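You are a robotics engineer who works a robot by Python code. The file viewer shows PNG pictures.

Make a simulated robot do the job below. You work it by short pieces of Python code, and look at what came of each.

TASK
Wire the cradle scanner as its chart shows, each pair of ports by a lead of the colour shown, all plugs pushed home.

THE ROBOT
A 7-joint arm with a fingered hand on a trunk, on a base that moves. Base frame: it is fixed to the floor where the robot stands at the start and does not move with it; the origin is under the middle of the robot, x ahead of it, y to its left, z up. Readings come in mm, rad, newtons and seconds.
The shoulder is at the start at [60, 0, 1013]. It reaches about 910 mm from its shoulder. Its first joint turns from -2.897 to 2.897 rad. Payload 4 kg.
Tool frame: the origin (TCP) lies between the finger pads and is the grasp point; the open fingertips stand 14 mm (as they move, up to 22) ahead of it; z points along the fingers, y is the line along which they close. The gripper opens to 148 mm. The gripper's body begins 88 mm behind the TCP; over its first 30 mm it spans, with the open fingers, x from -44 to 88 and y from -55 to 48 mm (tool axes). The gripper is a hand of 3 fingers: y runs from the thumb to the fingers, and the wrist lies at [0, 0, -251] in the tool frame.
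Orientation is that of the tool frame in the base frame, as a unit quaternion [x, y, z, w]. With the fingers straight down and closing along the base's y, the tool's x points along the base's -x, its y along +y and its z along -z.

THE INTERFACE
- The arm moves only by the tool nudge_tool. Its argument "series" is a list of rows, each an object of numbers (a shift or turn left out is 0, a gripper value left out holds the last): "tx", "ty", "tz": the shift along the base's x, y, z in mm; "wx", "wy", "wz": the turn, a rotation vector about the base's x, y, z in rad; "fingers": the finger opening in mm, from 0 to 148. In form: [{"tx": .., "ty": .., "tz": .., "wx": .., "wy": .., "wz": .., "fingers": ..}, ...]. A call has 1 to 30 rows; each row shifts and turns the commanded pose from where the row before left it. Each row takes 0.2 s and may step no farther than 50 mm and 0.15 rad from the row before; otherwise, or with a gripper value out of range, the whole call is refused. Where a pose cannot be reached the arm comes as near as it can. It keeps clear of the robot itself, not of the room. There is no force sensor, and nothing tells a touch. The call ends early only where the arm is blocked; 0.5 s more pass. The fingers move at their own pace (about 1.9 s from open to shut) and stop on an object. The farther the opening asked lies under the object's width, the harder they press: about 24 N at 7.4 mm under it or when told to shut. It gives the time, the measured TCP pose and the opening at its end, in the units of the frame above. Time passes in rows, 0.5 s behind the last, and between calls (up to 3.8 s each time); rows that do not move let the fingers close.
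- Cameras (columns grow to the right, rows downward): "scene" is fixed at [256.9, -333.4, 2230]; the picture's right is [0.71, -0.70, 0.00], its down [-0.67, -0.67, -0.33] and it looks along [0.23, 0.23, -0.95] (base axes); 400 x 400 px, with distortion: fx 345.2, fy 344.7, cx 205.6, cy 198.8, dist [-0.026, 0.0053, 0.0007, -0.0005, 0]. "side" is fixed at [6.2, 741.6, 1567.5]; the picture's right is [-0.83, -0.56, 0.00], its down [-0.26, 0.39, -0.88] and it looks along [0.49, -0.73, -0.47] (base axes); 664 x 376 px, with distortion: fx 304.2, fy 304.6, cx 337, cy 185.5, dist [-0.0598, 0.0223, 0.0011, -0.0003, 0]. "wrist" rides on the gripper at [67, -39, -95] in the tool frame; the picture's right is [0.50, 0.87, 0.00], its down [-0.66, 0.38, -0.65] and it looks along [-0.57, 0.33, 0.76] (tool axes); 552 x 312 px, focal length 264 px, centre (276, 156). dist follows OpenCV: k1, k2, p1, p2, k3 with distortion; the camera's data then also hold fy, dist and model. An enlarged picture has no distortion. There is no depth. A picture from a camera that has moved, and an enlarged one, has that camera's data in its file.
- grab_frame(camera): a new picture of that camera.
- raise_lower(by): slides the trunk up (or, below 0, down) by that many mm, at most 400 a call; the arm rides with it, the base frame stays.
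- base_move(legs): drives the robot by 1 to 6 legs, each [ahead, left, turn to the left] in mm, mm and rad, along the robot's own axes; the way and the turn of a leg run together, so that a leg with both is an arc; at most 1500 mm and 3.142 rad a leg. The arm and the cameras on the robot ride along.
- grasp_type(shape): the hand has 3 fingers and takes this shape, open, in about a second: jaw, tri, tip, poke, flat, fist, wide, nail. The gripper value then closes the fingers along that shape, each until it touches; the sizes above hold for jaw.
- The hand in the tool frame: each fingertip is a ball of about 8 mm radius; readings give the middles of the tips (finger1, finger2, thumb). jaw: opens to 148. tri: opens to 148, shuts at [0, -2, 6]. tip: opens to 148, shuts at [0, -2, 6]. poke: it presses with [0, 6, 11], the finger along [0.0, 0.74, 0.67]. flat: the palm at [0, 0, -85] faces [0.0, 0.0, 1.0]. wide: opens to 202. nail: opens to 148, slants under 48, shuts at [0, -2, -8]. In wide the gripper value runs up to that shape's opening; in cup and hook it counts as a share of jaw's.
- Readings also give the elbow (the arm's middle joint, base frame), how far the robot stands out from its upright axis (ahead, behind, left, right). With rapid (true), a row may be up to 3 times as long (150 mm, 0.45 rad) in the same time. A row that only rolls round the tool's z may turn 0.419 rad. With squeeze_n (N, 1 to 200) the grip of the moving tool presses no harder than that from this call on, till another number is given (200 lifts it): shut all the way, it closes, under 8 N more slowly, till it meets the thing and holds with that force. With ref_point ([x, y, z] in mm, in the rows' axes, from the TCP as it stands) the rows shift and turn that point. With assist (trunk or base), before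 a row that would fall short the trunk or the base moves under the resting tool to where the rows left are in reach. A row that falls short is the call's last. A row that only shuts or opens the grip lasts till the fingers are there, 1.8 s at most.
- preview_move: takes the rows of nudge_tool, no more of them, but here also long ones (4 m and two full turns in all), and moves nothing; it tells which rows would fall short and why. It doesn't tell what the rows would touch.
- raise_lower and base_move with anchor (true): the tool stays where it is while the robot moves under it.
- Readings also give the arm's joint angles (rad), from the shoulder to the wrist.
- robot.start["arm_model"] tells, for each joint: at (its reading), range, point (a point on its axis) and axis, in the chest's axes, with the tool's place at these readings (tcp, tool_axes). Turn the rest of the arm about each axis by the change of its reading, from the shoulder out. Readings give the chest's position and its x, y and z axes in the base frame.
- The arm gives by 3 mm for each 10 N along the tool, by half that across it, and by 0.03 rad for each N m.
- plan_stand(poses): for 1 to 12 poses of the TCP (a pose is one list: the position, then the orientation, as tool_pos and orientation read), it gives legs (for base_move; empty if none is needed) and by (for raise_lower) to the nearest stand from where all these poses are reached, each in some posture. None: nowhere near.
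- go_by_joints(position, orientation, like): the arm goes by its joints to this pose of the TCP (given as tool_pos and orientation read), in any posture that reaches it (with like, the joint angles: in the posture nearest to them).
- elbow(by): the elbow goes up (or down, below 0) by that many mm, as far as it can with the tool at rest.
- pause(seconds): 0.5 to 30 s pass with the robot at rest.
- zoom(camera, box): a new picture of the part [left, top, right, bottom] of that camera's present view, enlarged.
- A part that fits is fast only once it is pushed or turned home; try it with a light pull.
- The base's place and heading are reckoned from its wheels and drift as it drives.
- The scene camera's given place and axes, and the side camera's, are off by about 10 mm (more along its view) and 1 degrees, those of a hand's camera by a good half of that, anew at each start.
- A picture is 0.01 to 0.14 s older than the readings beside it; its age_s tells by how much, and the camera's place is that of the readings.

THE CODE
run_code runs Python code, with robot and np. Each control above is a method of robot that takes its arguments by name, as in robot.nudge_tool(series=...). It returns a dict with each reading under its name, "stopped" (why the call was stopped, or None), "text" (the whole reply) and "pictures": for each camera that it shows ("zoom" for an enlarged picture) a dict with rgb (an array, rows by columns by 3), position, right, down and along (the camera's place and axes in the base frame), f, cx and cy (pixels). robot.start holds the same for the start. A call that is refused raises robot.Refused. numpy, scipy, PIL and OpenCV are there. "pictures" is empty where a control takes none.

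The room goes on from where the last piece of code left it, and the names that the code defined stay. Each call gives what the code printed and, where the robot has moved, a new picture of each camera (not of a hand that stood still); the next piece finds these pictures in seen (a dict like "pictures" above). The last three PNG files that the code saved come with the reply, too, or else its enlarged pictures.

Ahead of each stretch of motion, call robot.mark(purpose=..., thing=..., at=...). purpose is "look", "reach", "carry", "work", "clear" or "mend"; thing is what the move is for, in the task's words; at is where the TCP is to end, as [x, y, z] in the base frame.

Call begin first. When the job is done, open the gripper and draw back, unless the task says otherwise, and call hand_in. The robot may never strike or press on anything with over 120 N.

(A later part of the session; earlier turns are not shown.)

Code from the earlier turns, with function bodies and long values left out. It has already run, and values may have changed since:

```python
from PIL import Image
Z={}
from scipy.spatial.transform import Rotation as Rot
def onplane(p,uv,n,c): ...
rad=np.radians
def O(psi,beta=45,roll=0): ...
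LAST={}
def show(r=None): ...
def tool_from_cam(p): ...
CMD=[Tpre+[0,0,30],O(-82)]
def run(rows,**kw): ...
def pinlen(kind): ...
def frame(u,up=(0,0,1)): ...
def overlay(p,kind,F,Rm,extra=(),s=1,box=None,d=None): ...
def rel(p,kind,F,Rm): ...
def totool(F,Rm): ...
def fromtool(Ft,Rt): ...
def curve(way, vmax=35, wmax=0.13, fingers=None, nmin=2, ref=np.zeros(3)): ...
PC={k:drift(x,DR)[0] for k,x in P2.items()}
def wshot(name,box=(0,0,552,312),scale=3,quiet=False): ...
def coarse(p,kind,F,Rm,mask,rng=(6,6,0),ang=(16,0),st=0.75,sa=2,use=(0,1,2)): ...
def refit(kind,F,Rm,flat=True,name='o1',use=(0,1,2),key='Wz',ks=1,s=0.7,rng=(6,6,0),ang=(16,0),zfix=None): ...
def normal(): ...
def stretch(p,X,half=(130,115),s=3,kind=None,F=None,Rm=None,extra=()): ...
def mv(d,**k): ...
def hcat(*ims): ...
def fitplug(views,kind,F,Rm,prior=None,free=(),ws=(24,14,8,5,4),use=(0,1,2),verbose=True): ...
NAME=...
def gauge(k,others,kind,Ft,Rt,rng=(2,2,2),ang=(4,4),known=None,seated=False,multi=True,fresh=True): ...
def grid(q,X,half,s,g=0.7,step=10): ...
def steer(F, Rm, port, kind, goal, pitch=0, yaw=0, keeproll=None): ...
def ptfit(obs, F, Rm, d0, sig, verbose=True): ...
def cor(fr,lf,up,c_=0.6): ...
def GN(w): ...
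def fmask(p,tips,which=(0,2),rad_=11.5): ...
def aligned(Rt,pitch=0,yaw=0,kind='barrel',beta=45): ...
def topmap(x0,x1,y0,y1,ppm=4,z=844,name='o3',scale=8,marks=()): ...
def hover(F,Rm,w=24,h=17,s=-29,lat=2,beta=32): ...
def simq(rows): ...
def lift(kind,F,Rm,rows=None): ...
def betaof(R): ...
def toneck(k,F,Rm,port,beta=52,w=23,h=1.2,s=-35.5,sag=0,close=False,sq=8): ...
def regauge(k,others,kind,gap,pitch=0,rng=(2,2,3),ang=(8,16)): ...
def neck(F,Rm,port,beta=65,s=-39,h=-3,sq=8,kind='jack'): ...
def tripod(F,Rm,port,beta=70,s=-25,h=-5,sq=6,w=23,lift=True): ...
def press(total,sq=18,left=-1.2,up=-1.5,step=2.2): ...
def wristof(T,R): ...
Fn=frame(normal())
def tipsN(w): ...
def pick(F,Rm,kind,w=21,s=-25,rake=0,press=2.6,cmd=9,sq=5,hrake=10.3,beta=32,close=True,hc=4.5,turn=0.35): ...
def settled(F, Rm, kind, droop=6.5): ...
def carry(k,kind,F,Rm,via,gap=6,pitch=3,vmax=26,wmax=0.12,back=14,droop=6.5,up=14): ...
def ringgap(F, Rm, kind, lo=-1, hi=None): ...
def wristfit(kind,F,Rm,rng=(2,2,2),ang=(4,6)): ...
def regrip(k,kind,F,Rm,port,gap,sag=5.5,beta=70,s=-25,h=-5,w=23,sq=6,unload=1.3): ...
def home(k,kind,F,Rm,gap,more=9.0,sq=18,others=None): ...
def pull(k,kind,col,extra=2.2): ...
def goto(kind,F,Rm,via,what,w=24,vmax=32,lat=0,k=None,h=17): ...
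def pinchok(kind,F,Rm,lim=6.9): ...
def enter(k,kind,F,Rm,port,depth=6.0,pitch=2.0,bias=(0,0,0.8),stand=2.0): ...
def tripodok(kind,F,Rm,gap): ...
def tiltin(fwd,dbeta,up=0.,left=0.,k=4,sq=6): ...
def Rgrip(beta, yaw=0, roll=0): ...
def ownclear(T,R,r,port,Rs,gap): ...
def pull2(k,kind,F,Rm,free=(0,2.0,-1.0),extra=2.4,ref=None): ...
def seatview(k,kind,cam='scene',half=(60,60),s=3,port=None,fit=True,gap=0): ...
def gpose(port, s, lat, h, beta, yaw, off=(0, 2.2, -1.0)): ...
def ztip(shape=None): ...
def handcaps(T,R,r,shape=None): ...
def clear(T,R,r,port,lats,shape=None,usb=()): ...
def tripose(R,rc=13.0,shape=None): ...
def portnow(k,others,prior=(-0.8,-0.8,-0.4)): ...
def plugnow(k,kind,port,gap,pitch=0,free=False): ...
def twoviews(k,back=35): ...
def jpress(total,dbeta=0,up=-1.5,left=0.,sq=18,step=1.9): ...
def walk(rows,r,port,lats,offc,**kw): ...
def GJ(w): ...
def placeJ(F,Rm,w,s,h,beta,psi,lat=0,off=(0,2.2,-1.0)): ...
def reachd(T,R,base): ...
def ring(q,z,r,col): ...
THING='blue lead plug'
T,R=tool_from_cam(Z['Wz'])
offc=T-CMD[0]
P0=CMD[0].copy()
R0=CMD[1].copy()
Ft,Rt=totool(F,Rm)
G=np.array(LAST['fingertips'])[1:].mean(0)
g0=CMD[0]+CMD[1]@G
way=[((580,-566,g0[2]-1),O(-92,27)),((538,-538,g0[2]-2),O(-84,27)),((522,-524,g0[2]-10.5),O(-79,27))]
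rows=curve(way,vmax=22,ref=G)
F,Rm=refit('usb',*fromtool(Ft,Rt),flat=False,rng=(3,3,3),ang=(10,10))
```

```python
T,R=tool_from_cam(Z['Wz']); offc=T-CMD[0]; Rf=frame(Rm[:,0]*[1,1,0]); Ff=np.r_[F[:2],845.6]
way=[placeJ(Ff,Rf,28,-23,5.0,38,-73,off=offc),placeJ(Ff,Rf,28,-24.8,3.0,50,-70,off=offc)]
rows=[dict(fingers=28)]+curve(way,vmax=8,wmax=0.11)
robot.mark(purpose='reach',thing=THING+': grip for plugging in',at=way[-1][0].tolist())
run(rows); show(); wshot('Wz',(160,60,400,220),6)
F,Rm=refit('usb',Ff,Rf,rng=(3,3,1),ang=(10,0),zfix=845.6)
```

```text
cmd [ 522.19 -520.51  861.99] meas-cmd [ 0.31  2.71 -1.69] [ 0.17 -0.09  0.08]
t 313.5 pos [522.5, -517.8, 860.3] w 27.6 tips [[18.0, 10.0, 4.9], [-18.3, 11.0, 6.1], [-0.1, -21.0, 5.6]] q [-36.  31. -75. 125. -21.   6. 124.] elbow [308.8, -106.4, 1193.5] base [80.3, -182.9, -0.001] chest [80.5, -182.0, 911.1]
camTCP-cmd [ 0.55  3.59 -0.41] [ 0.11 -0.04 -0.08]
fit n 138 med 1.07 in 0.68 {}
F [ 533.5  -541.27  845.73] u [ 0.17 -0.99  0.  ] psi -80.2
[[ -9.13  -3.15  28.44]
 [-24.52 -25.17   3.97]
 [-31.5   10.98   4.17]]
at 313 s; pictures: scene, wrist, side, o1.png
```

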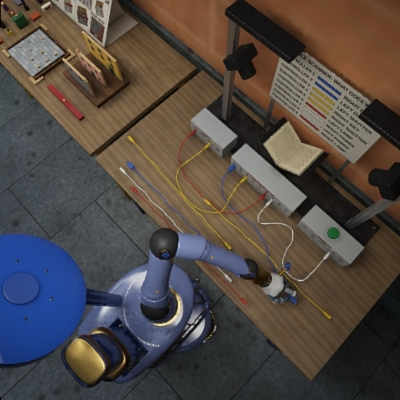

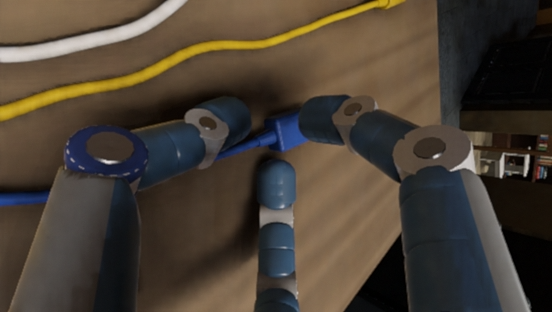

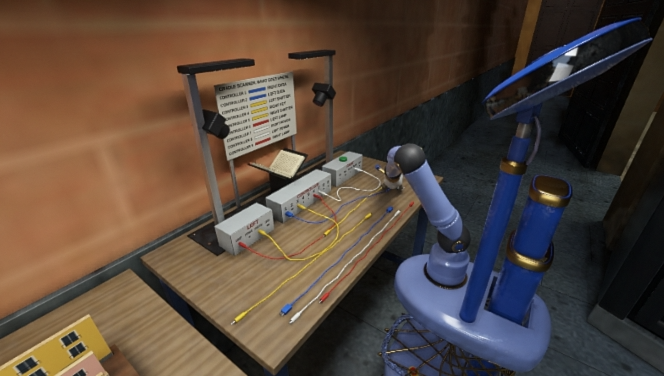

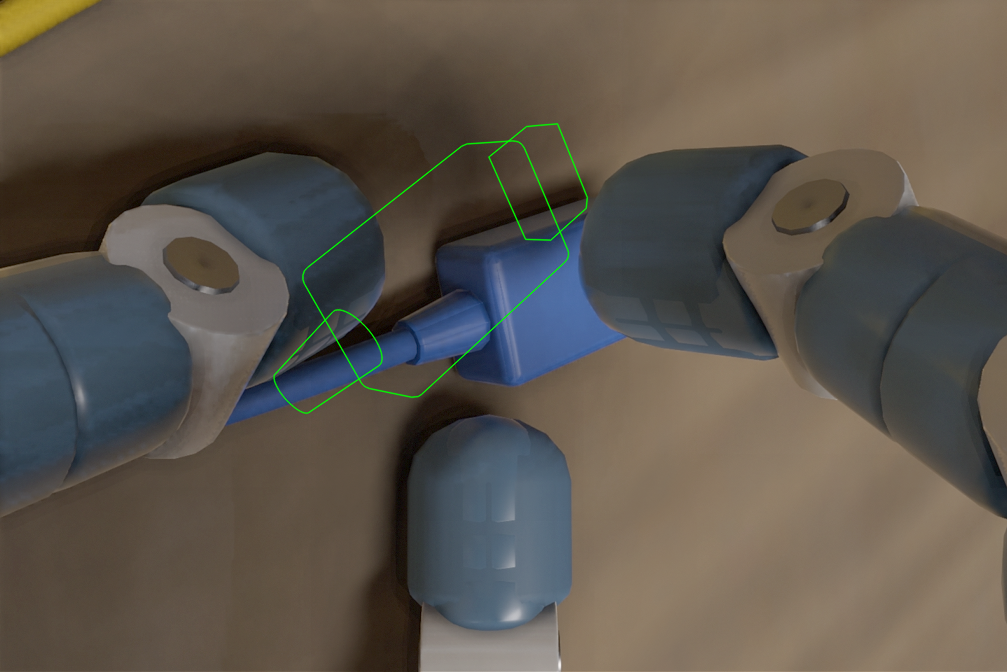

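```python
p=Z['Wz']; A=onplane(p,np.array([408,342])/0.7,(0,0,1),845.6); B=onplane(p,np.array([474,316])/0.7,(0,0,1),845.6); u=(B-A)/np.linalg.norm(B-A); print(A,B,np.degrees(np.arctan2(u[1],u[0])))
topmap(470,600,-620,-420,4); 
F,Rm=refit('usb',B+u*29.6,frame(u),rng=(4,4,0),ang=(12,0),zfix=845.6)
```

```text
[ 524.7  -518.66  845.6 ] [ 523.1  -529.03  845.6 ] -98.77545719267496
fit n 108 med 0.6 in 0.75 {}
F [ 519.42 -556.13  847.43] u [-0.16 -0.99 -0.  ] psi -98.9
[[-24.62   5.68  26.63]
 [-32.   -20.12   2.13]
 [-50.24  11.86   2.24]]
at 313 s; pictures: o3.png, o1.png
```

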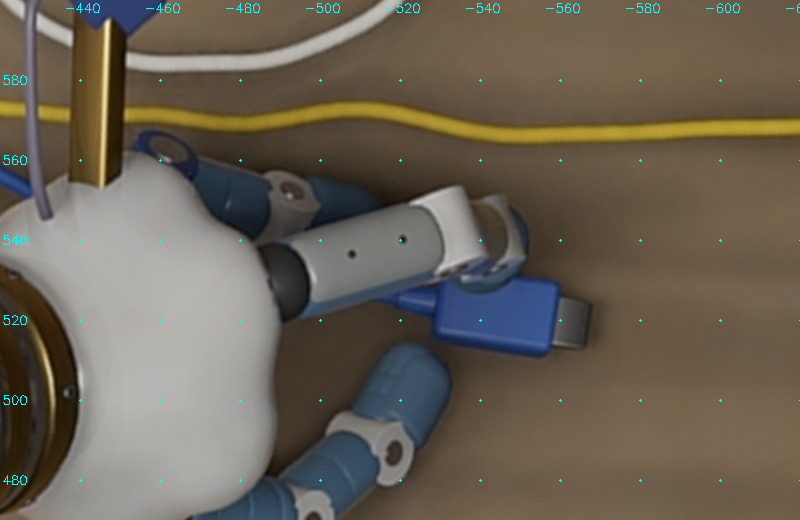

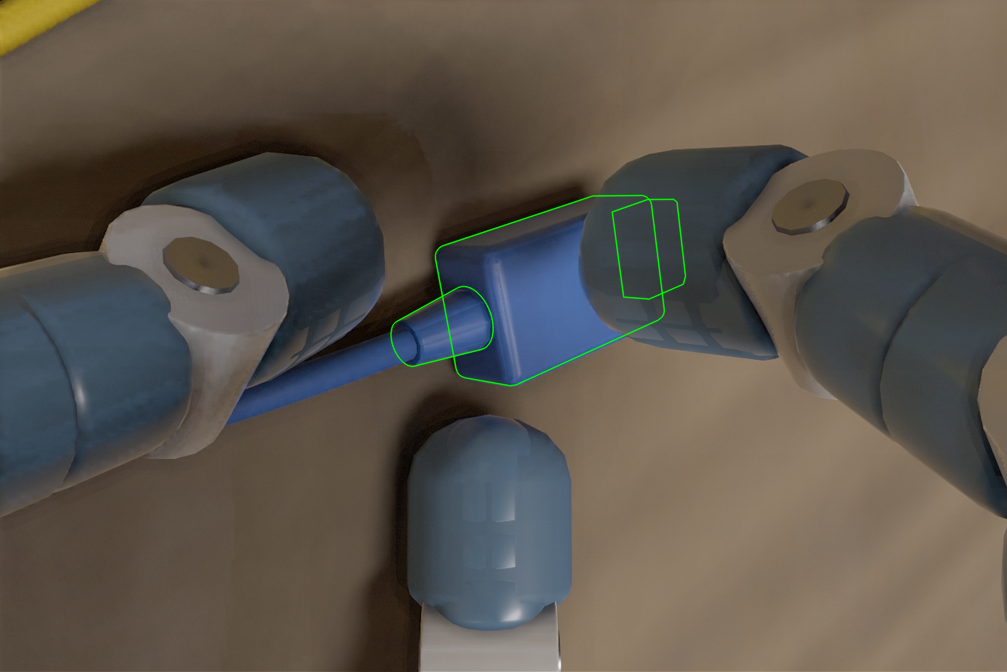

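```python
T,R=tool_from_cam(Z['Wz']); offc=T-CMD[0]; Rf=frame(np.array([np.cos(rad(-97)),np.sin(rad(-97)),0])); Ff=np.array([519.0,-557.0,845.6])
way=[placeJ(Ff,Rf,32,-38,4.6,50,-86,lat=-1,off=offc),placeJ(Ff,Rf,32,-32,4.4,50,-95,off=offc),placeJ(Ff,Rf,32,-26,4.0,50,-97,off=offc)]
rows=curve(way,vmax=8,wmax=0.11,fingers=32); print(simq(rows)[-1].round(0)); t_=robot.preview_move(series=rows)['text']; assert 'every row' in t_,t_
run(rows); show(); wshot('Wz',(160,60,400,220),6)
F,Rm=refit('usb',Ff,Rf,rng=(5,5,1),ang=(14,0),zfix=846)
```

```text
[-28.  44. -70. 107.  -9.  33. 136.]
cmd [ 521.25 -537.78  862.95] meas-cmd [-0.25  3.58 -0.25] [-0.08 -0.19 -0.04]
t 315.2 pos [521.0, -534.2, 862.7] w 32.4 tips [[20.7, 12.9, 5.2], [-20.8, 12.3, 5.8], [1.2, -23.5, 5.4]] q [-29.  44. -70. 108.  -9.  33. 137.] elbow [373.1, -96.2, 1144.3] base [80.3, -182.9, -0.001] chest [81.6, -182.5, 911.5]
camTCP-cmd [-0.67  3.33  0.97] [-0.07 -0.14 -0.01]
fit n 164 med 1.32 in 0.55 {}
F [ 517.69 -559.15  847.39] u [-0.17 -0.98 -0.  ] psi -100.0
[[ -5.21  -1.27  31.87]
 [-26.91 -22.58   3.62]
 [-28.65  19.38   4.87]]
at 315 s; pictures: scene, wrist, side, o1.png
```

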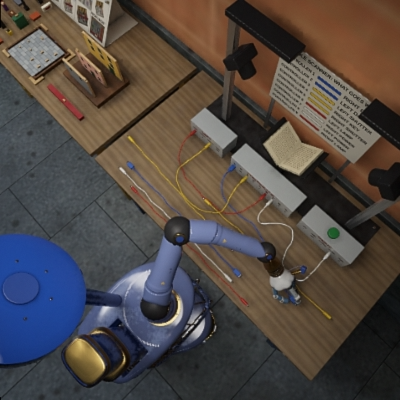

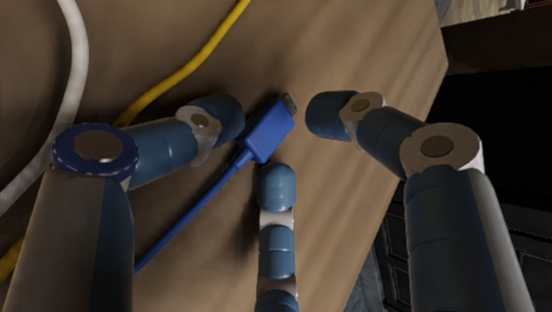

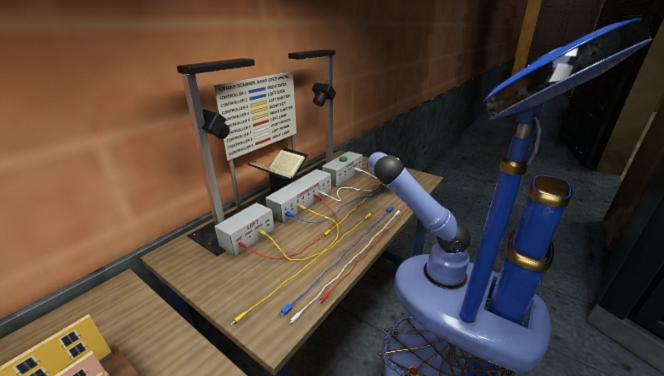

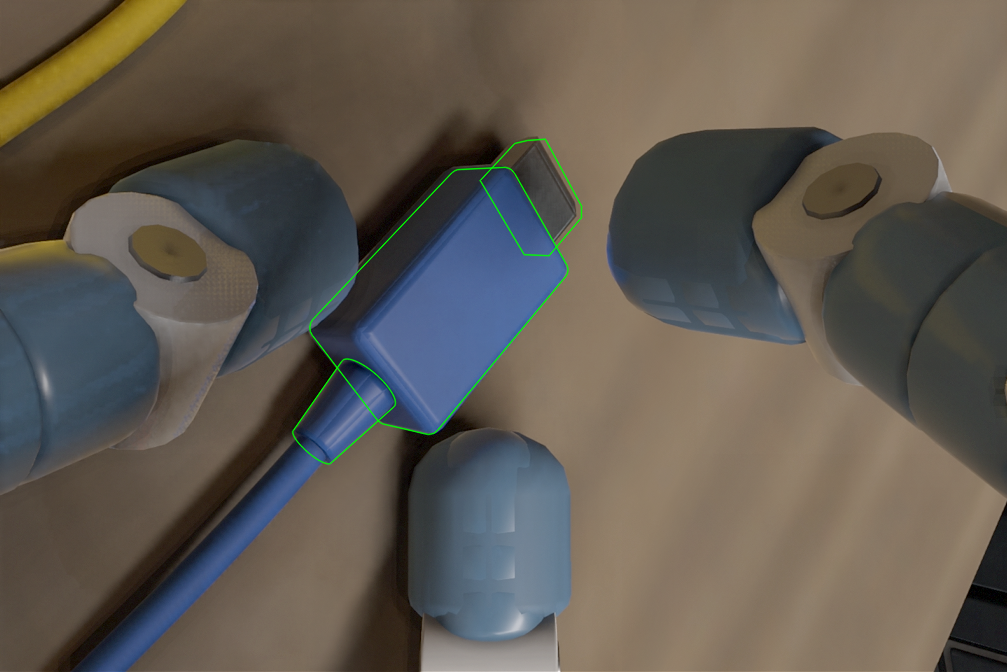

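```python
Fr=frame(Rm[:,0]*[1,1,0]); d=Fr@np.array([1.8,1.0,0])
rows=[dict(tx=d[0]*0.7,ty=d[1]*0.7,tz=-1.8),dict(tx=d[0]*0.3,ty=d[1]*0.3,tz=-1.7),dict(tz=-1.4,fingers=13),dict(tz=-1.0),dict(tz=0.),dict(tz=0.)]
run([{k:float(v_) for k,v_ in r_.items()} for r_ in rows],squeeze_n=7); show(); wshot('Wz',(160,60,400,220),6)
F,Rm=refit('usb',F-[0,0,1],Rm,rng=(3,3,1),ang=(8,0),zfix=846)
```

```text
cmd [ 521.93 -539.72  857.05] meas-cmd [0.77 4.22 1.05] [-0.09 -0.35  0.21]
t 316.7 pos [522.7, -535.5, 858.1] w 18.0 tips [[5.8, 2.4, 1.8], [-12.7, 12.1, 5.7], [0.1, -14.9, 5.1]] q [-28.  45. -70. 108.  -9.  32. 137.] elbow [376.2, -93.7, 1143.3] base [80.3, -182.9, -0.001] chest [81.7, -182.4, 911.5]
camTCP-cmd [-0.19  1.92  1.41] [-0.06 -0.34  0.05]
fit n 117 med 0.67 in 0.7 {}
F [ 518.07 -561.73  846.48] u [-0.09 -1.   -0.  ] psi -95.1
[[-18.77   2.16  15.58]
 [-23.52 -15.27   4.41]
 [-24.56  14.57   3.12]]
at 317 s; pictures: scene, wrist, side, o1.png
```

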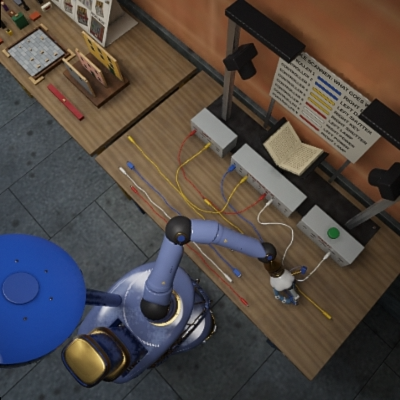

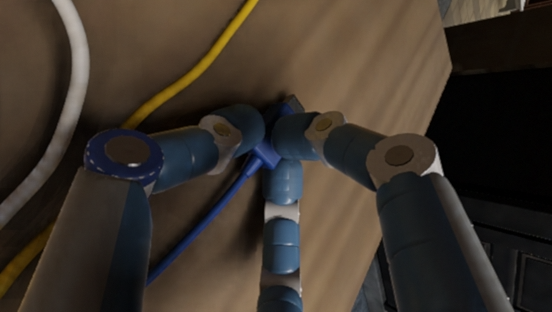

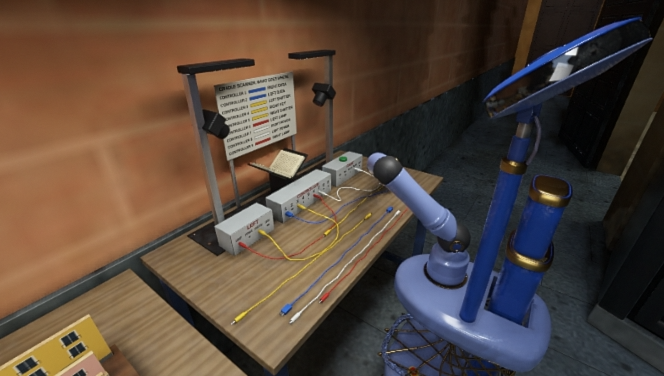

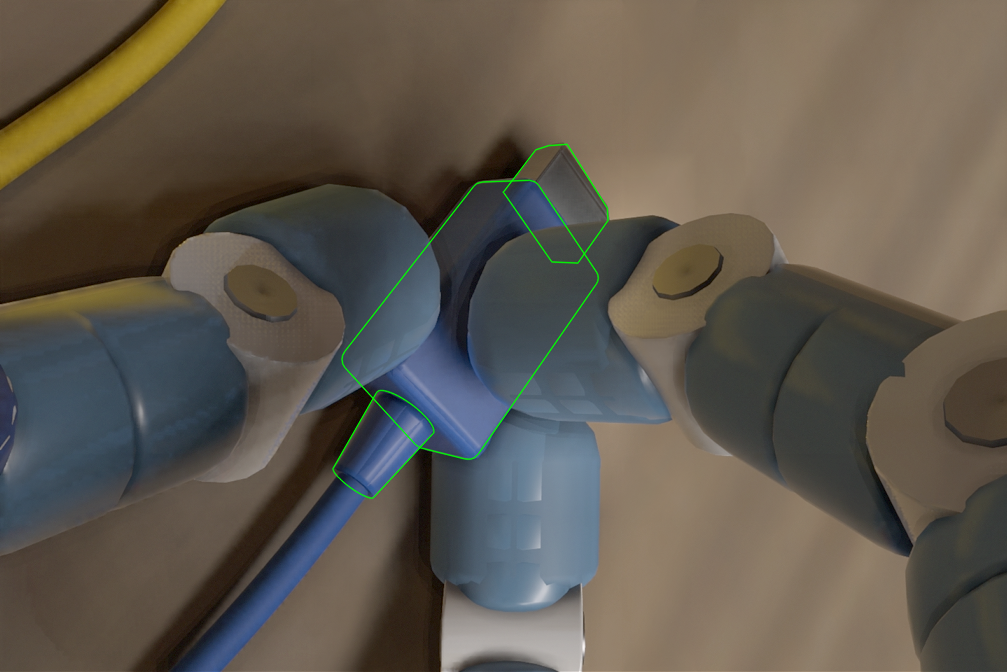

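```python
def carry(k,kind,F,Rm,via,gap=6,pitch=3,vmax=26,wmax=0.12,back=14,droop=6.5,up=14,yaw=0,roll=0,off=(0,2.6,0),dry=False):
    Ft,Rt=settled(F,Rm,kind,droop); n=normal(); tip_t=Ft+Rt[:,0]*pinlen(kind); Rg=aligned(Rt,pitch,yaw,kind)
    Rg=Rot.from_rotvec(-n*rad(roll)).as_matrix()@Rg; goal=PC[k]-n*gap+[-1.5,-0.7,0]-np.array(off)
    t0=CMD[0]+CMD[1]@tip_t
    way=[(t0+[0,0,up],CMD[1].copy())]+[(np.array(pt,float),R_) for pt,R_ in via]+[(goal-n*back+[0,0,2],Rg),(goal,Rg)]
    rows=curve(way,vmax=vmax,wmax=wmax,ref=tip_t)
    rows=[dict(tz=3.)]+rows; rows[1]['tz']-=3.
    t=robot.preview_move(series=rows[:30])['text']; q=simq(rows); print(len(rows),'rows; beta',round(betaof(Rg),1),'q',q[[len(rows)//2,-1]].round(0).tolist(),'max step',np.abs(np.diff(q,axis=0)).max().round(1))
    if 'every row' not in t: print(t); raise RuntimeError('reach')
    if dry: return rows
    robot.mark(purpose='carry',thing=THING+' to '+NAME[k],at=(goal-Rg@tip_t).tolist())
    run(rows); show(); return Ft,Rt
via=[((545,-552,886),O(-74,50)),((605,-485,897),O(-38,50)),((675,-443,894),O(-10,50))]
rows=carry('R_DATA','usb',F,Rm,via,gap=5,pitch=0,droop=0,dry=True); print(simq(rows)[::2].round(0))
```

```text
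19 rows; beta 50.1 q [[-42.0, 11.0, -75.0, 126.0, -33.0, 3.0, 108.0], [78.0, 40.0, 64.0, 101.0, -42.0, 15.0, 64.0]] max step 61.7
[[-28.  45. -70. 107.  -9.  33. 137.]
 [-31.  39. -73. 111. -12.  29. 133.]
 [-36.  32. -75. 117. -18.  20. 126.]
 [-41.  24. -78. 122. -24.  11. 119.]
 [-44.  16. -78. 125. -30.   5. 112.]
 [-29.   6. -62. 126. -35.   2. 103.]
 [ 81.   8.  52. 124. -30.   2.  83.]
 [ 93.  23.  69. 118. -36.   7.  71.]
 [ 85.  34.  67. 108. -40.  12.  66.]
 [ 78.  40.  64. 101. -42.  15.  64.]]
at 317 s; pictures: scene, wrist, side
```

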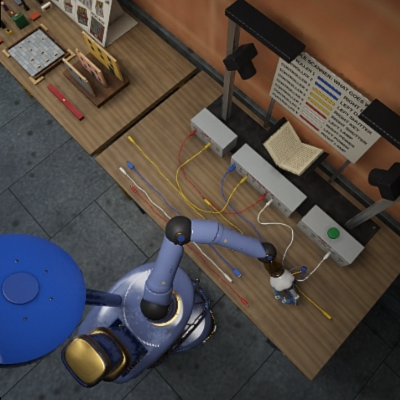

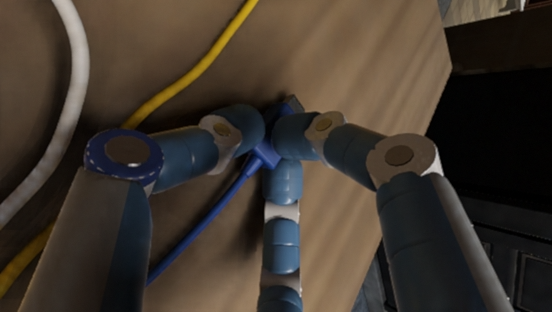

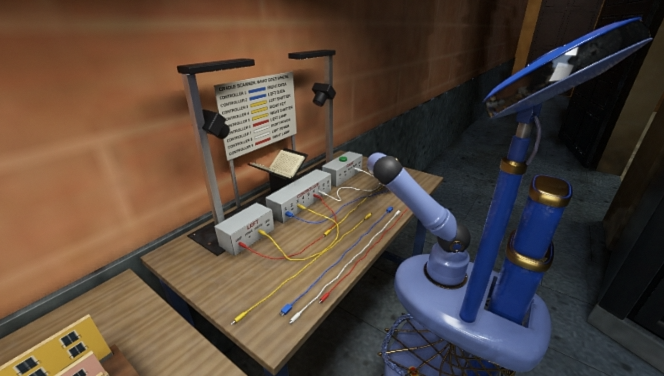

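```python
for via in ([((548,-555,884),O(-80,44)),((610,-490,895),O(-48,36)),((680,-445,892),O(-14,40))],
            [((555,-555,884),O(-88,46)),((630,-490,895),O(-58,38)),((690,-448,892),O(-22,42))],
            [((548,-555,884),O(-78,42)),((610,-490,893),O(-40,32)),((680,-443,892),O(-8,38))]):
    rows=carry('R_DATA','usb',F,Rm,via,gap=5,pitch=0,droop=0,dry=True); print(simq(rows)[::2].round(0))
```

```text
18 rows; beta 50.1 q [[-11.0, 12.0, -43.0, 109.0, -4.0, 27.0, 79.0], [35.0, 24.0, 4.0, 101.0, 66.0, 23.0, -25.0]] max step 18.6
[[-28.  45. -70. 107.  -9.  33. 137.]
 [-29.  38. -71. 109. -11.  32. 131.]
 [-29.  27. -67. 110. -14.  29. 120.]
 [-26.  19. -60. 111. -15.  28. 108.]
 [-17.  13. -49. 110.  -9.  28.  90.]
 [ -6.  11. -37. 110.   2.  24.  68.]
 [  8.  11. -24. 110.  21.  23.  38.]
 [ 22.  15. -11. 106.  41.  25.   8.]
 [ 36.  22.   4. 103.  68.  24. -27.]]
18 rows; beta 50.1 q [[-16.0, 17.0, -45.0, 106.0, -7.0, 25.0, 90.0], [49.0, 25.0, 22.0, 101.0, 53.0, 18.0, -16.0]] max step 20.5
[[-28.  45. -70. 107.  -9.  33. 137.]
 [-29.  39. -70. 106. -10.  35. 132.]
 [-29.  32. -65. 104. -12.  34. 123.]
 [-27.  24. -59. 104. -12.  32. 112.]
 [-20.  19. -49. 105.  -9.  29.  98.]
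 [-11.  15. -39. 108.  -4.  22.  80.]
 [  8.  13. -20. 108.  12.  18.  51.]
 [ 33.  16.   4. 107.  37.  17.  13.]
 [ 52.  24.  23. 103.  55.  18. -19.]]
19 rows; beta 50.1 q [[-6.0, 12.0, -41.0, 108.0, -0.0, 31.0, 74.0], [32.0, 24.0, -1.0, 101.0, 69.0, 25.0, -26.0]] max step 15.8
[[-28.  45. -70. 107.  -9.  33. 137.]
 [-29.  37. -70. 109. -11.  32. 130.]
 [-27.  26. -65. 109. -13.  30. 118.]
 [-22.  18. -58. 110. -14.  29. 105.]
 [-12.  13. -47. 109.  -7.  29.  86.]
 [ -1.  12. -36. 106.   7.  32.  62.]
 [  7.  11. -27. 107.  20.  29.  39.]
 [ 17.  14. -18. 105.  35.  31.  14.]
 [ 27.  19.  -8. 104.  56.  27. -13.]
 [ 32.  24.  -1. 101.  69.  25. -26.]]
at 317 s; pictures: scene, wrist, side
```

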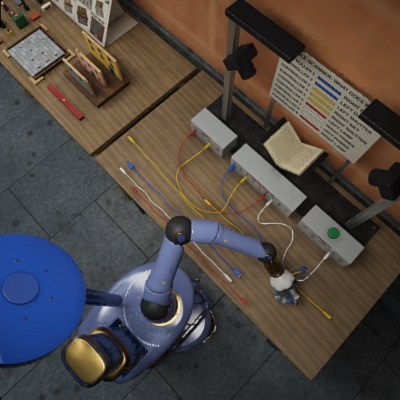

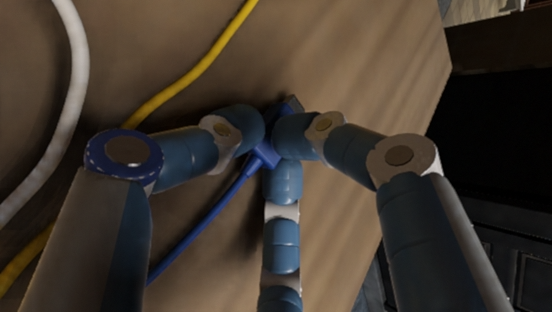

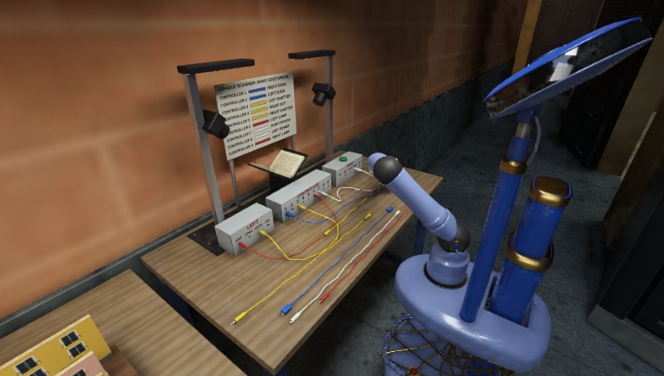

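```python
Ft,Rt=carry('R_DATA','usb',F,Rm,via,gap=5.5,pitch=0,droop=0,back=18)
F,Rm,port,e=gauge('R_DATA',['R_KEY','R_SHUT'],'usb',Ft,Rt,rng=(2,2,2),ang=(8,8))
```

```text
19 rows; beta 50.1 q [[-7.0, 12.0, -41.0, 108.0, -0.0, 31.0, 74.0], [32.0, 24.0, -1.0, 101.0, 69.0, 25.0, -27.0]] max step 16.3
cmd [ 718.   -436.49  891.48] meas-cmd [-0.4   3.49 -0.48] [ 0.21  0.   -0.09]
t 321.0 pos [717.6, -433.0, 891.0] w 18.2 tips [[8.3, 5.3, 3.6], [-13.7, 9.9, 5.6], [-0.5, -17.2, 5.5]] q [ 31.  23.  -2. 101.  70.  25. -27.] elbow [283.7, -269.4, 1206.9] base [80.3, -182.9, -0.001] chest [81.6, -182.7, 911.6]
camTCP-cmd [-1.22  2.8  -0.81] [ 0.09  0.05 -0.12]
   R_DATA q 1.0 grow -0.07 on z [-2.38 -1.49  0.  ] 
   R_KEY q 1.0 grow 0.04 on z [-2.51 -1.49  0.  ] 
   R_SHUT q 0.0 grow 0.0 on z [ 0.92 -6.8   0.  ] DROP
fit n 134 med 0.99 in 0.69 {}
wrist TIP (in,left,up) [-5.48  3.72  2.59] yaw,pitch [0.87 6.47] roll 0.7
fit n 191 med 0.83 in 0.75 {}
three TIP (in,left,up) [-5.27  3.55  2.34] yaw,pitch [1.49 7.44] roll 0.8
shift [-2.36 -1.52 -0.08] in tool [ 7.92  2.79 25.49] [0.67 0.31 0.68]
[[-13.74  -1.15  17.19]
 [-25.63 -15.42   4.37]
 [-25.4   14.69   3.04]]
at 321 s; pictures: scene, wrist, side, o2.png, o1.png
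```

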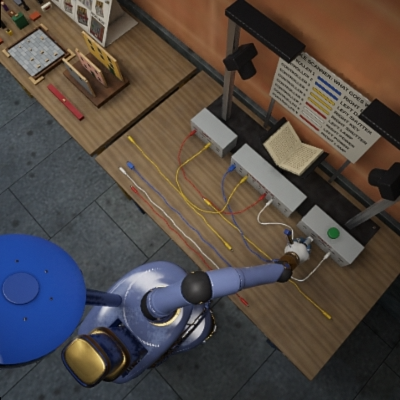

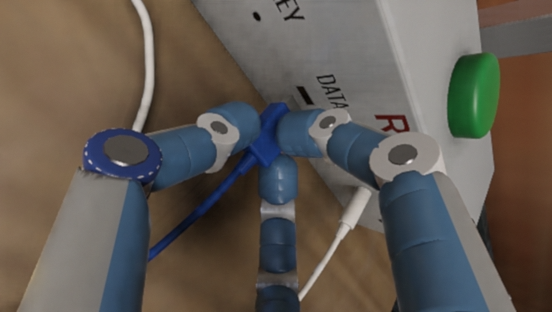

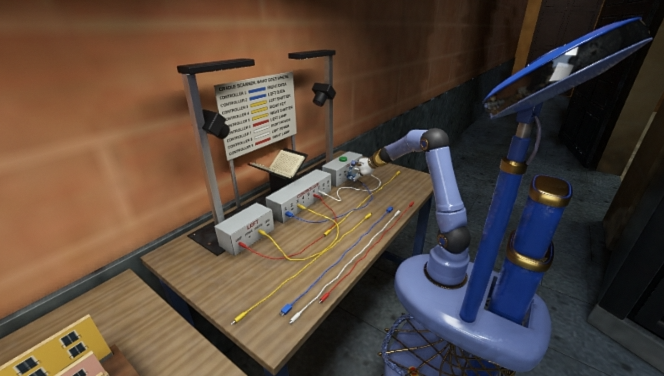

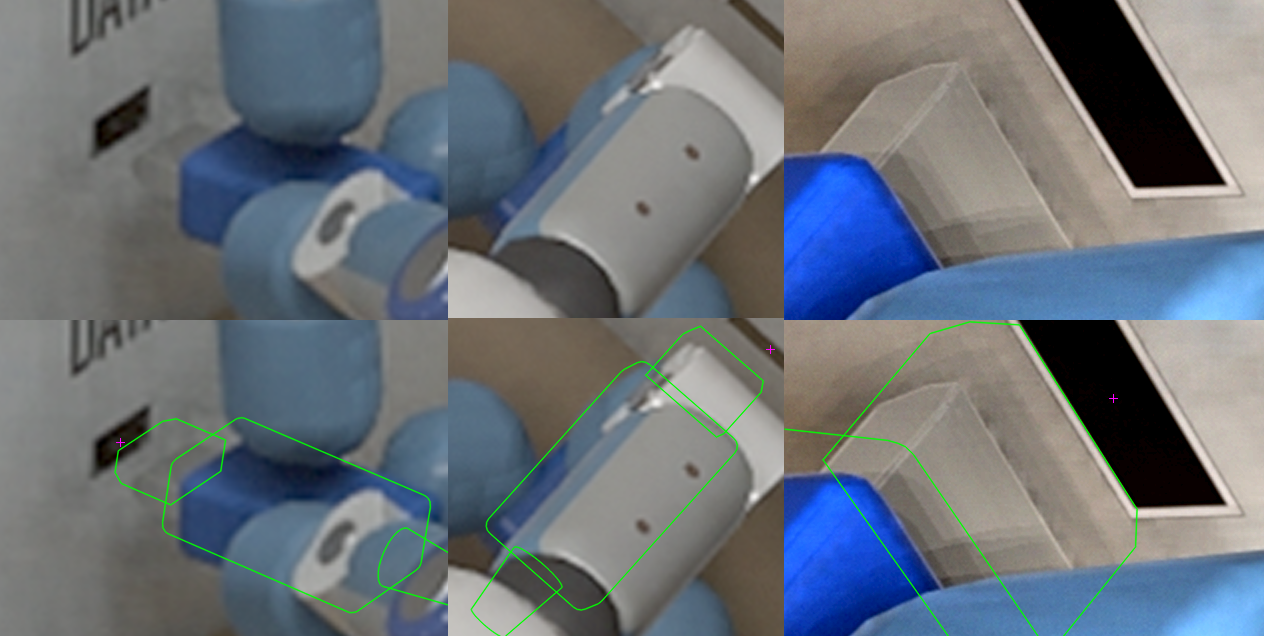

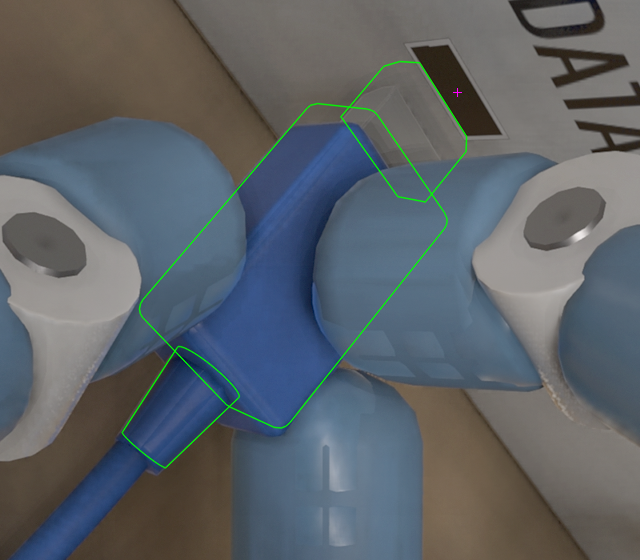

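```python
p=Z['Wz']; m=fmask(p,LAST['fingertips']); F0,R0_=fromtool(Ft,Rt)
def usbfit(F0,R0_,port,use=(0,2),rng=None,ang=(4,4),name='o1'):
    p=Z['Wz']; m=fmask(p,LAST['fingertips']); F,Rm=F0,R0_
    if rng is not None: F,Rm=coarse(p,'usb',F,Rm,m,rng,ang,use=use)
    F,Rm=fitplug([(p,m,1)],'usb',F,Rm,prior=lambda F_,R_: np.r_[np.degrees(Rot.from_matrix(R0_.T@R_).as_rotvec())*0.4,(F_-F0)*0.5],ws=(10,7,5,4),use=use)
    print('TIP',(F+Rm[:,0]*9-port)@Fn,'yaw,pitch',np.degrees(Rm[:,0]@Fn)[1:],'roll',np.degrees(Rm[:,1]@Fn[:,2]).round(1)); print(rel(p,'usb',F,Rm))
    c=F+Rm[:,0]*4
    Image.fromarray(hcat(np.vstack([stretch(p,c,(120,80),2),stretch(p,c,(120,80),2,'usb',F,Rm,[[port]])]),overlay(p,'usb',F,Rm,extra=[[port]],box=(300,50,1100,850),s=0.8))).save(name+'.png')
    return F,Rm
F,Rm=usbfit(F0,R0_,port)
Image.fromarray(grid(p,F-Rm[:,0]*14,(250,300),1.5,step=20)[0]).save('o2.png'); print(grid(p,F-Rm[:,0]*14,(250,300),1.5,step=20)[1])
```

```text
fit n 88 med 0.96 in 0.69 {}
TIP [-5.57  1.01 -1.89] yaw,pitch [-0.45 -1.88] roll 1.6
[[-16.03   0.55  17.51]
 [-25.19 -14.06   2.95]
 [-25.77  16.05   1.63]]
(np.int64(432), np.int64(140), np.int64(932), np.int64(740))
at 321 s; pictures: o1.png, o2.png
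```

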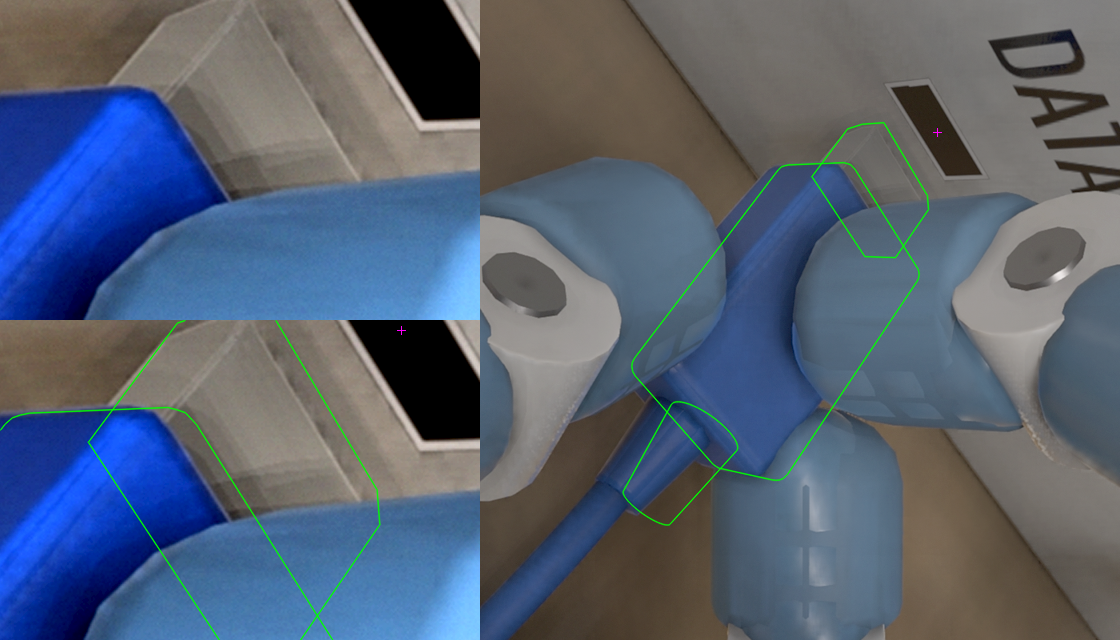

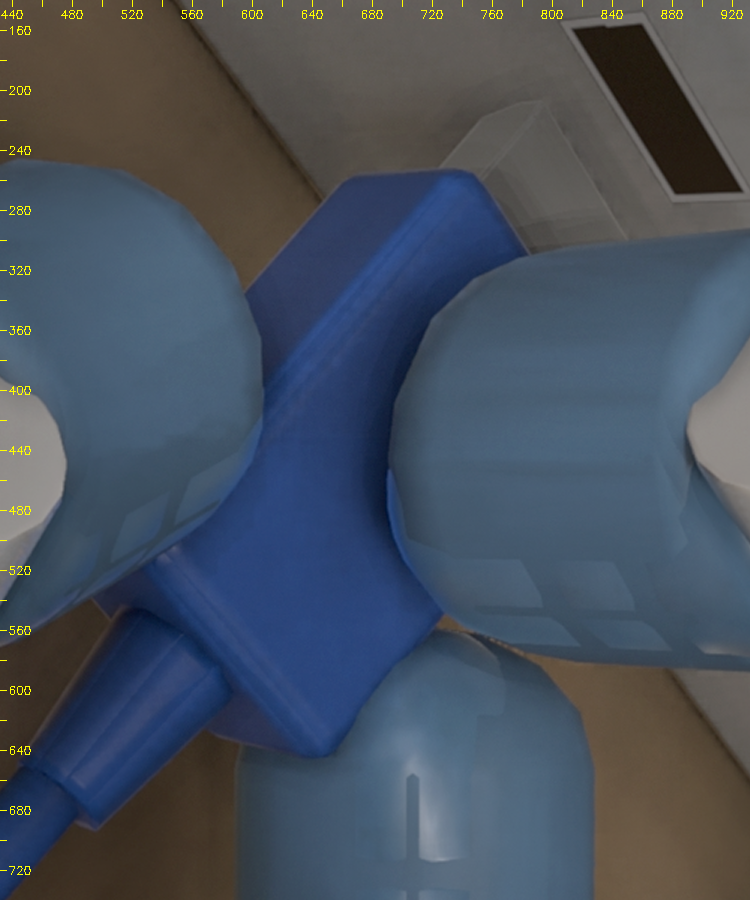

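```python
d0=dict(L=29.6,w=8.5,h=5.5); sg=dict(L=0.1,w=0.1,h=0.1)
obs=[(p,(742,257),cor(1,1,1),3),(p,(666,260),cor(1,1,-1),3),(p,(542,508),cor(0,1,1),2),(p,(646,641),cor(0,-1,1),3),(p,(576,628),cor(0,-1,-1),2),(p,(473,671),lambda d:(-39.6,0,0),2),(p,(793,207),lambda d:(9,5.3,1.6),2)]
F,Rm,d_=ptfit(obs,F,Rm,d0,sg); print('TIP',(F+Rm[:,0]*9-port)@Fn,np.degrees(Rm[:,0]@Fn)[1:],np.degrees(Rm[:,1]@Fn[:,2]))
Ft,Rt=totool(F,Rm)
F,Rm,port,e=gauge('R_DATA',['R_KEY'],'usb',Ft,Rt,rng=None,fresh=False)
```

```text
[[0.1, -0.0], [-0.0, 0.0], [-0.4, -0.0], [0.1, 0.1], [-0.2, -0.2], [0.2, 0.0], [-0.1, 0.0]]
TIP [-5.92  0.72 -3.21] [-2.39 -0.37] -0.2806370112521975
fit n 120 med 0.92 in 0.63 {}
wrist TIP (in,left,up) [-6.16  1.   -2.49] yaw,pitch [-2.48  0.14] roll -1.5
fit n 152 med 0.56 in 0.7 {}
three TIP (in,left,up) [-6.44  0.94 -2.14] yaw,pitch [-3.61 -0.58] roll -1.0
shift [-2.36 -1.52 -0.08] in tool [ 4.21  2.82 26.65] [0.54 0.34 0.77]
[[-14.76  -0.67  18.33]
 [-23.43 -15.79   3.99]
 [-25.7   14.24   2.67]]
at 321 s; pictures: o2.png, o1.png
```

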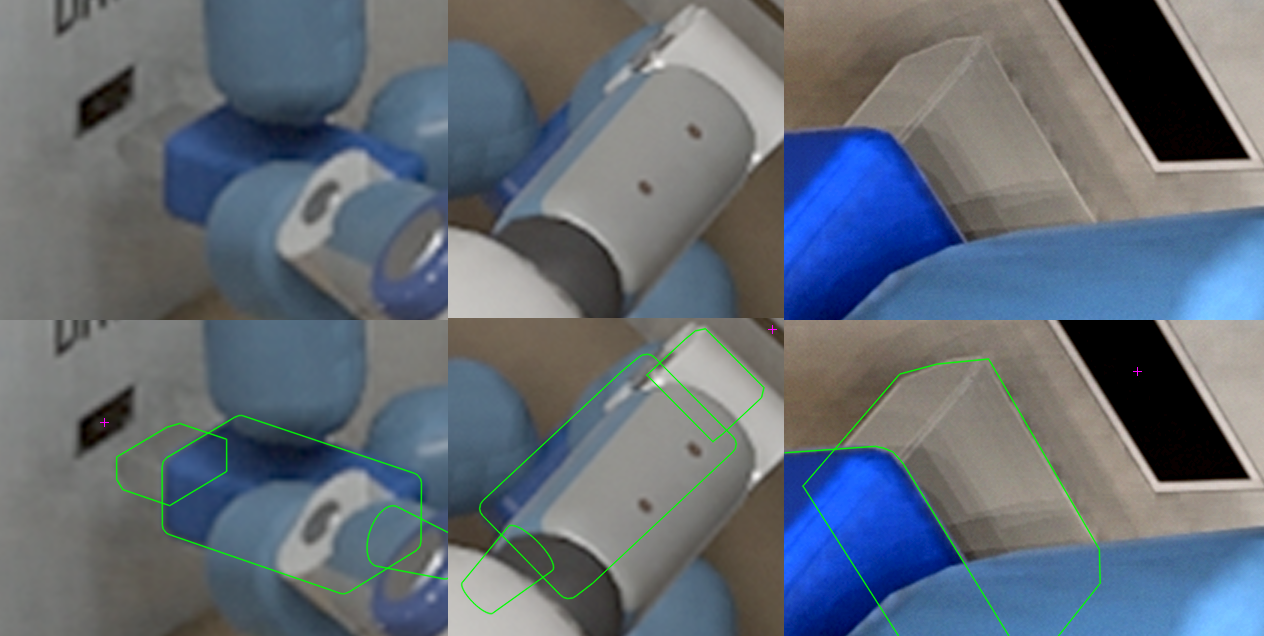

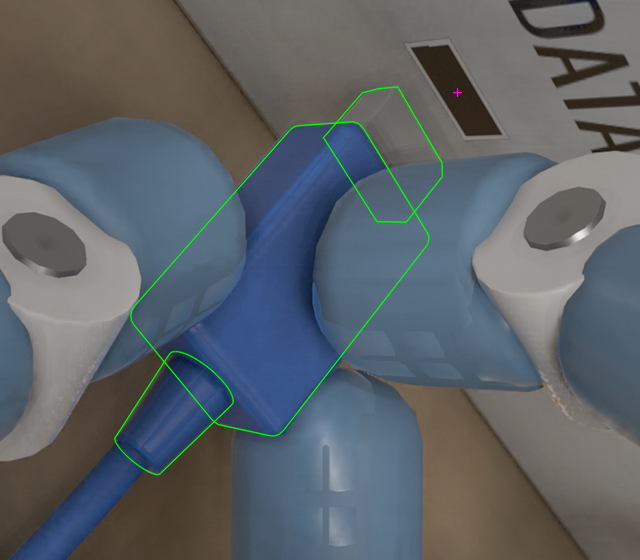

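```python
Ft,Rt=totool(F,Rm)
P_,R_,tip_t=steer(F,Rm,port,'usb',(-1.8,0,0.2),pitch=0.5)
robot.mark(purpose='work',thing=THING+' into '+NAME['R_DATA'],at=(P_-R_@tip_t+normal()*11).tolist())
run(curve([(P_,R_)],vmax=3.5,wmax=0.04,ref=tip_t)); show()
F,Rm,port,e=gauge('R_DATA',['R_KEY'],'usb',Ft,Rt,rng=None)
```

```text
cmd [ 722.31 -439.78  893.19] meas-cmd [-0.61  1.88 -0.69] [ 0.08 -0.17 -0.29]
t 322.0 pos [721.7, -437.9, 892.5] w 18.2 tips [[10.8, 5.6, 4.0], [-15.0, 9.0, 6.2], [-0.5, -17.2, 5.5]] q [ 33.  25.  -1.  99.  71.  29. -31.] elbow [286.4, -282.3, 1199.5] base [80.3, -182.9, -0.001] chest [81.8, -182.7, 911.6]
camTCP-cmd [-1.53  3.63  0.14] [-0.17  0.   -0.28]
   R_DATA q 0.57 grow -0.04 on z [-2.39  1.72  0.  ] DROP
   R_KEY q 1.0 grow 0.1 on z [-2.53 -0.39  0.  ] 
fit n 118 med 1.08 in 0.64 {}
wrist TIP (in,left,up) [-3.28 -0.7   1.44] yaw,pitch [-1.87 -0.97] roll 1.1
fit n 189 med 0.72 in 0.79 {}
three TIP (in,left,up) [-2.83 -0.65  0.98] yaw,pitch [-0.38  0.21] roll 0.9
shift [-1.55 -0.59 -1.18] in tool [ 3.2   2.66 27.48] [0.53 0.34 0.78]
[[-13.18   0.38  21.06]
 [-23.98 -15.44   3.31]
 [-25.82  14.44   3.97]]
at 322 s; pictures: scene, wrist, side, o2.png, o1.png
```

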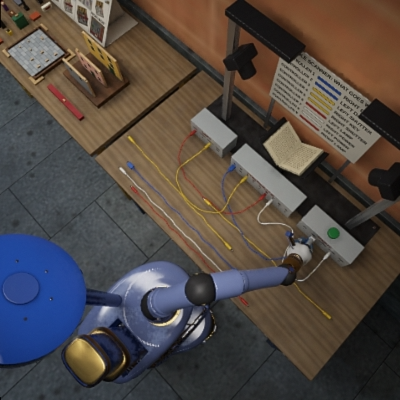

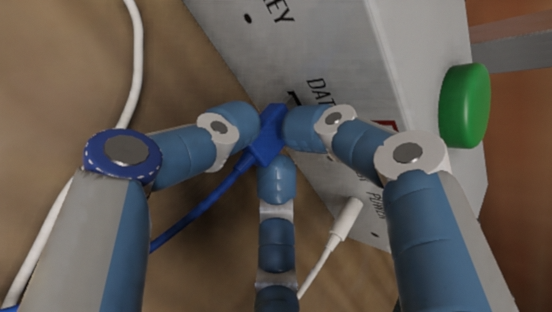

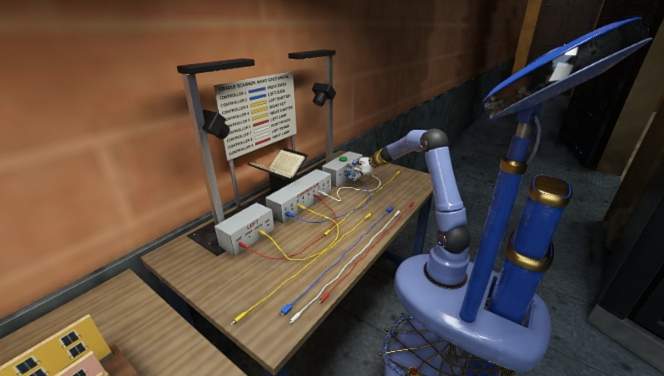

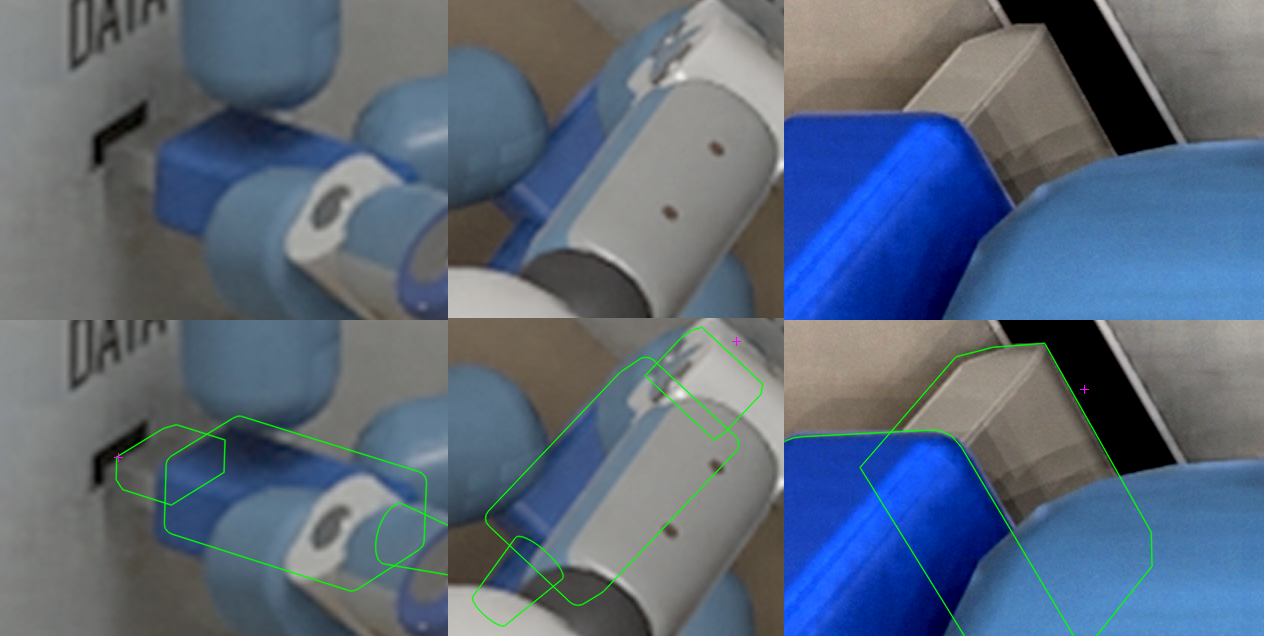

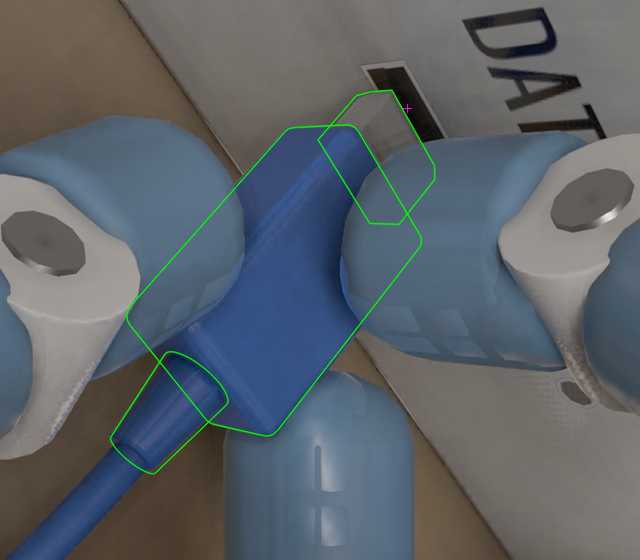

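```python
Ft,Rt=totool(F,Rm)
run([mv((0.6,0.7,-0.4)),mv((1.7,0,-0.1)),mv((2.2,0,0)),mv((2.5,0,-0.3))],squeeze_n=13); show()
F,Rm,port,e=gauge('R_DATA',['R_KEY'],'usb',Ft,Rt,rng=None,seated=True,known=(np.array([-2.2,-1.0,-0.3]),1.0))
```

```text
cmd [ 729.32 -439.19  892.39] meas-cmd [-3.02  1.59 -0.19] [-0.22 -0.01 -0.31]
t 323.3 pos [726.3, -437.6, 892.2] w 17.3 tips [[1.3, 1.7, -1.6], [-13.8, 10.3, 6.8], [0.0, -15.0, 4.7]] q [ 32.  26.  -1.  98.  70.  29. -30.] elbow [293.5, -279.0, 1199.7] base [80.2, -182.9, -0.001] chest [81.3, -182.7, 911.6]
camTCP-cmd [-2.88  0.83  0.65] [-0.24 -0.04 -0.29]
   R_KEY q 1.0 grow 0.04 on z [-2.49 -2.02  0.  ] 
fit n 71 med 0.91 in 0.7 {}
wrist FACE (in,left,up) [-7.35 -0.47  0.55] yaw,pitch [-1.97 -3.04] roll 1.2
fit n 107 med 0.5 in 0.82 {}
three FACE (in,left,up) [-7.24 -0.43  0.54] yaw,pitch [-1.2  -2.03] roll -0.2
shift [-2.31 -2.03 -0.23] in tool [ 3.2   1.6  25.55] [0.49 0.34 0.8 ]
[[-22.62  -2.38  14.95]
 [-20.45 -17.06   2.62]
 [-23.91  11.6    3.84]]
at 323 s; pictures: scene, wrist, side, o2.png, o1.png
```

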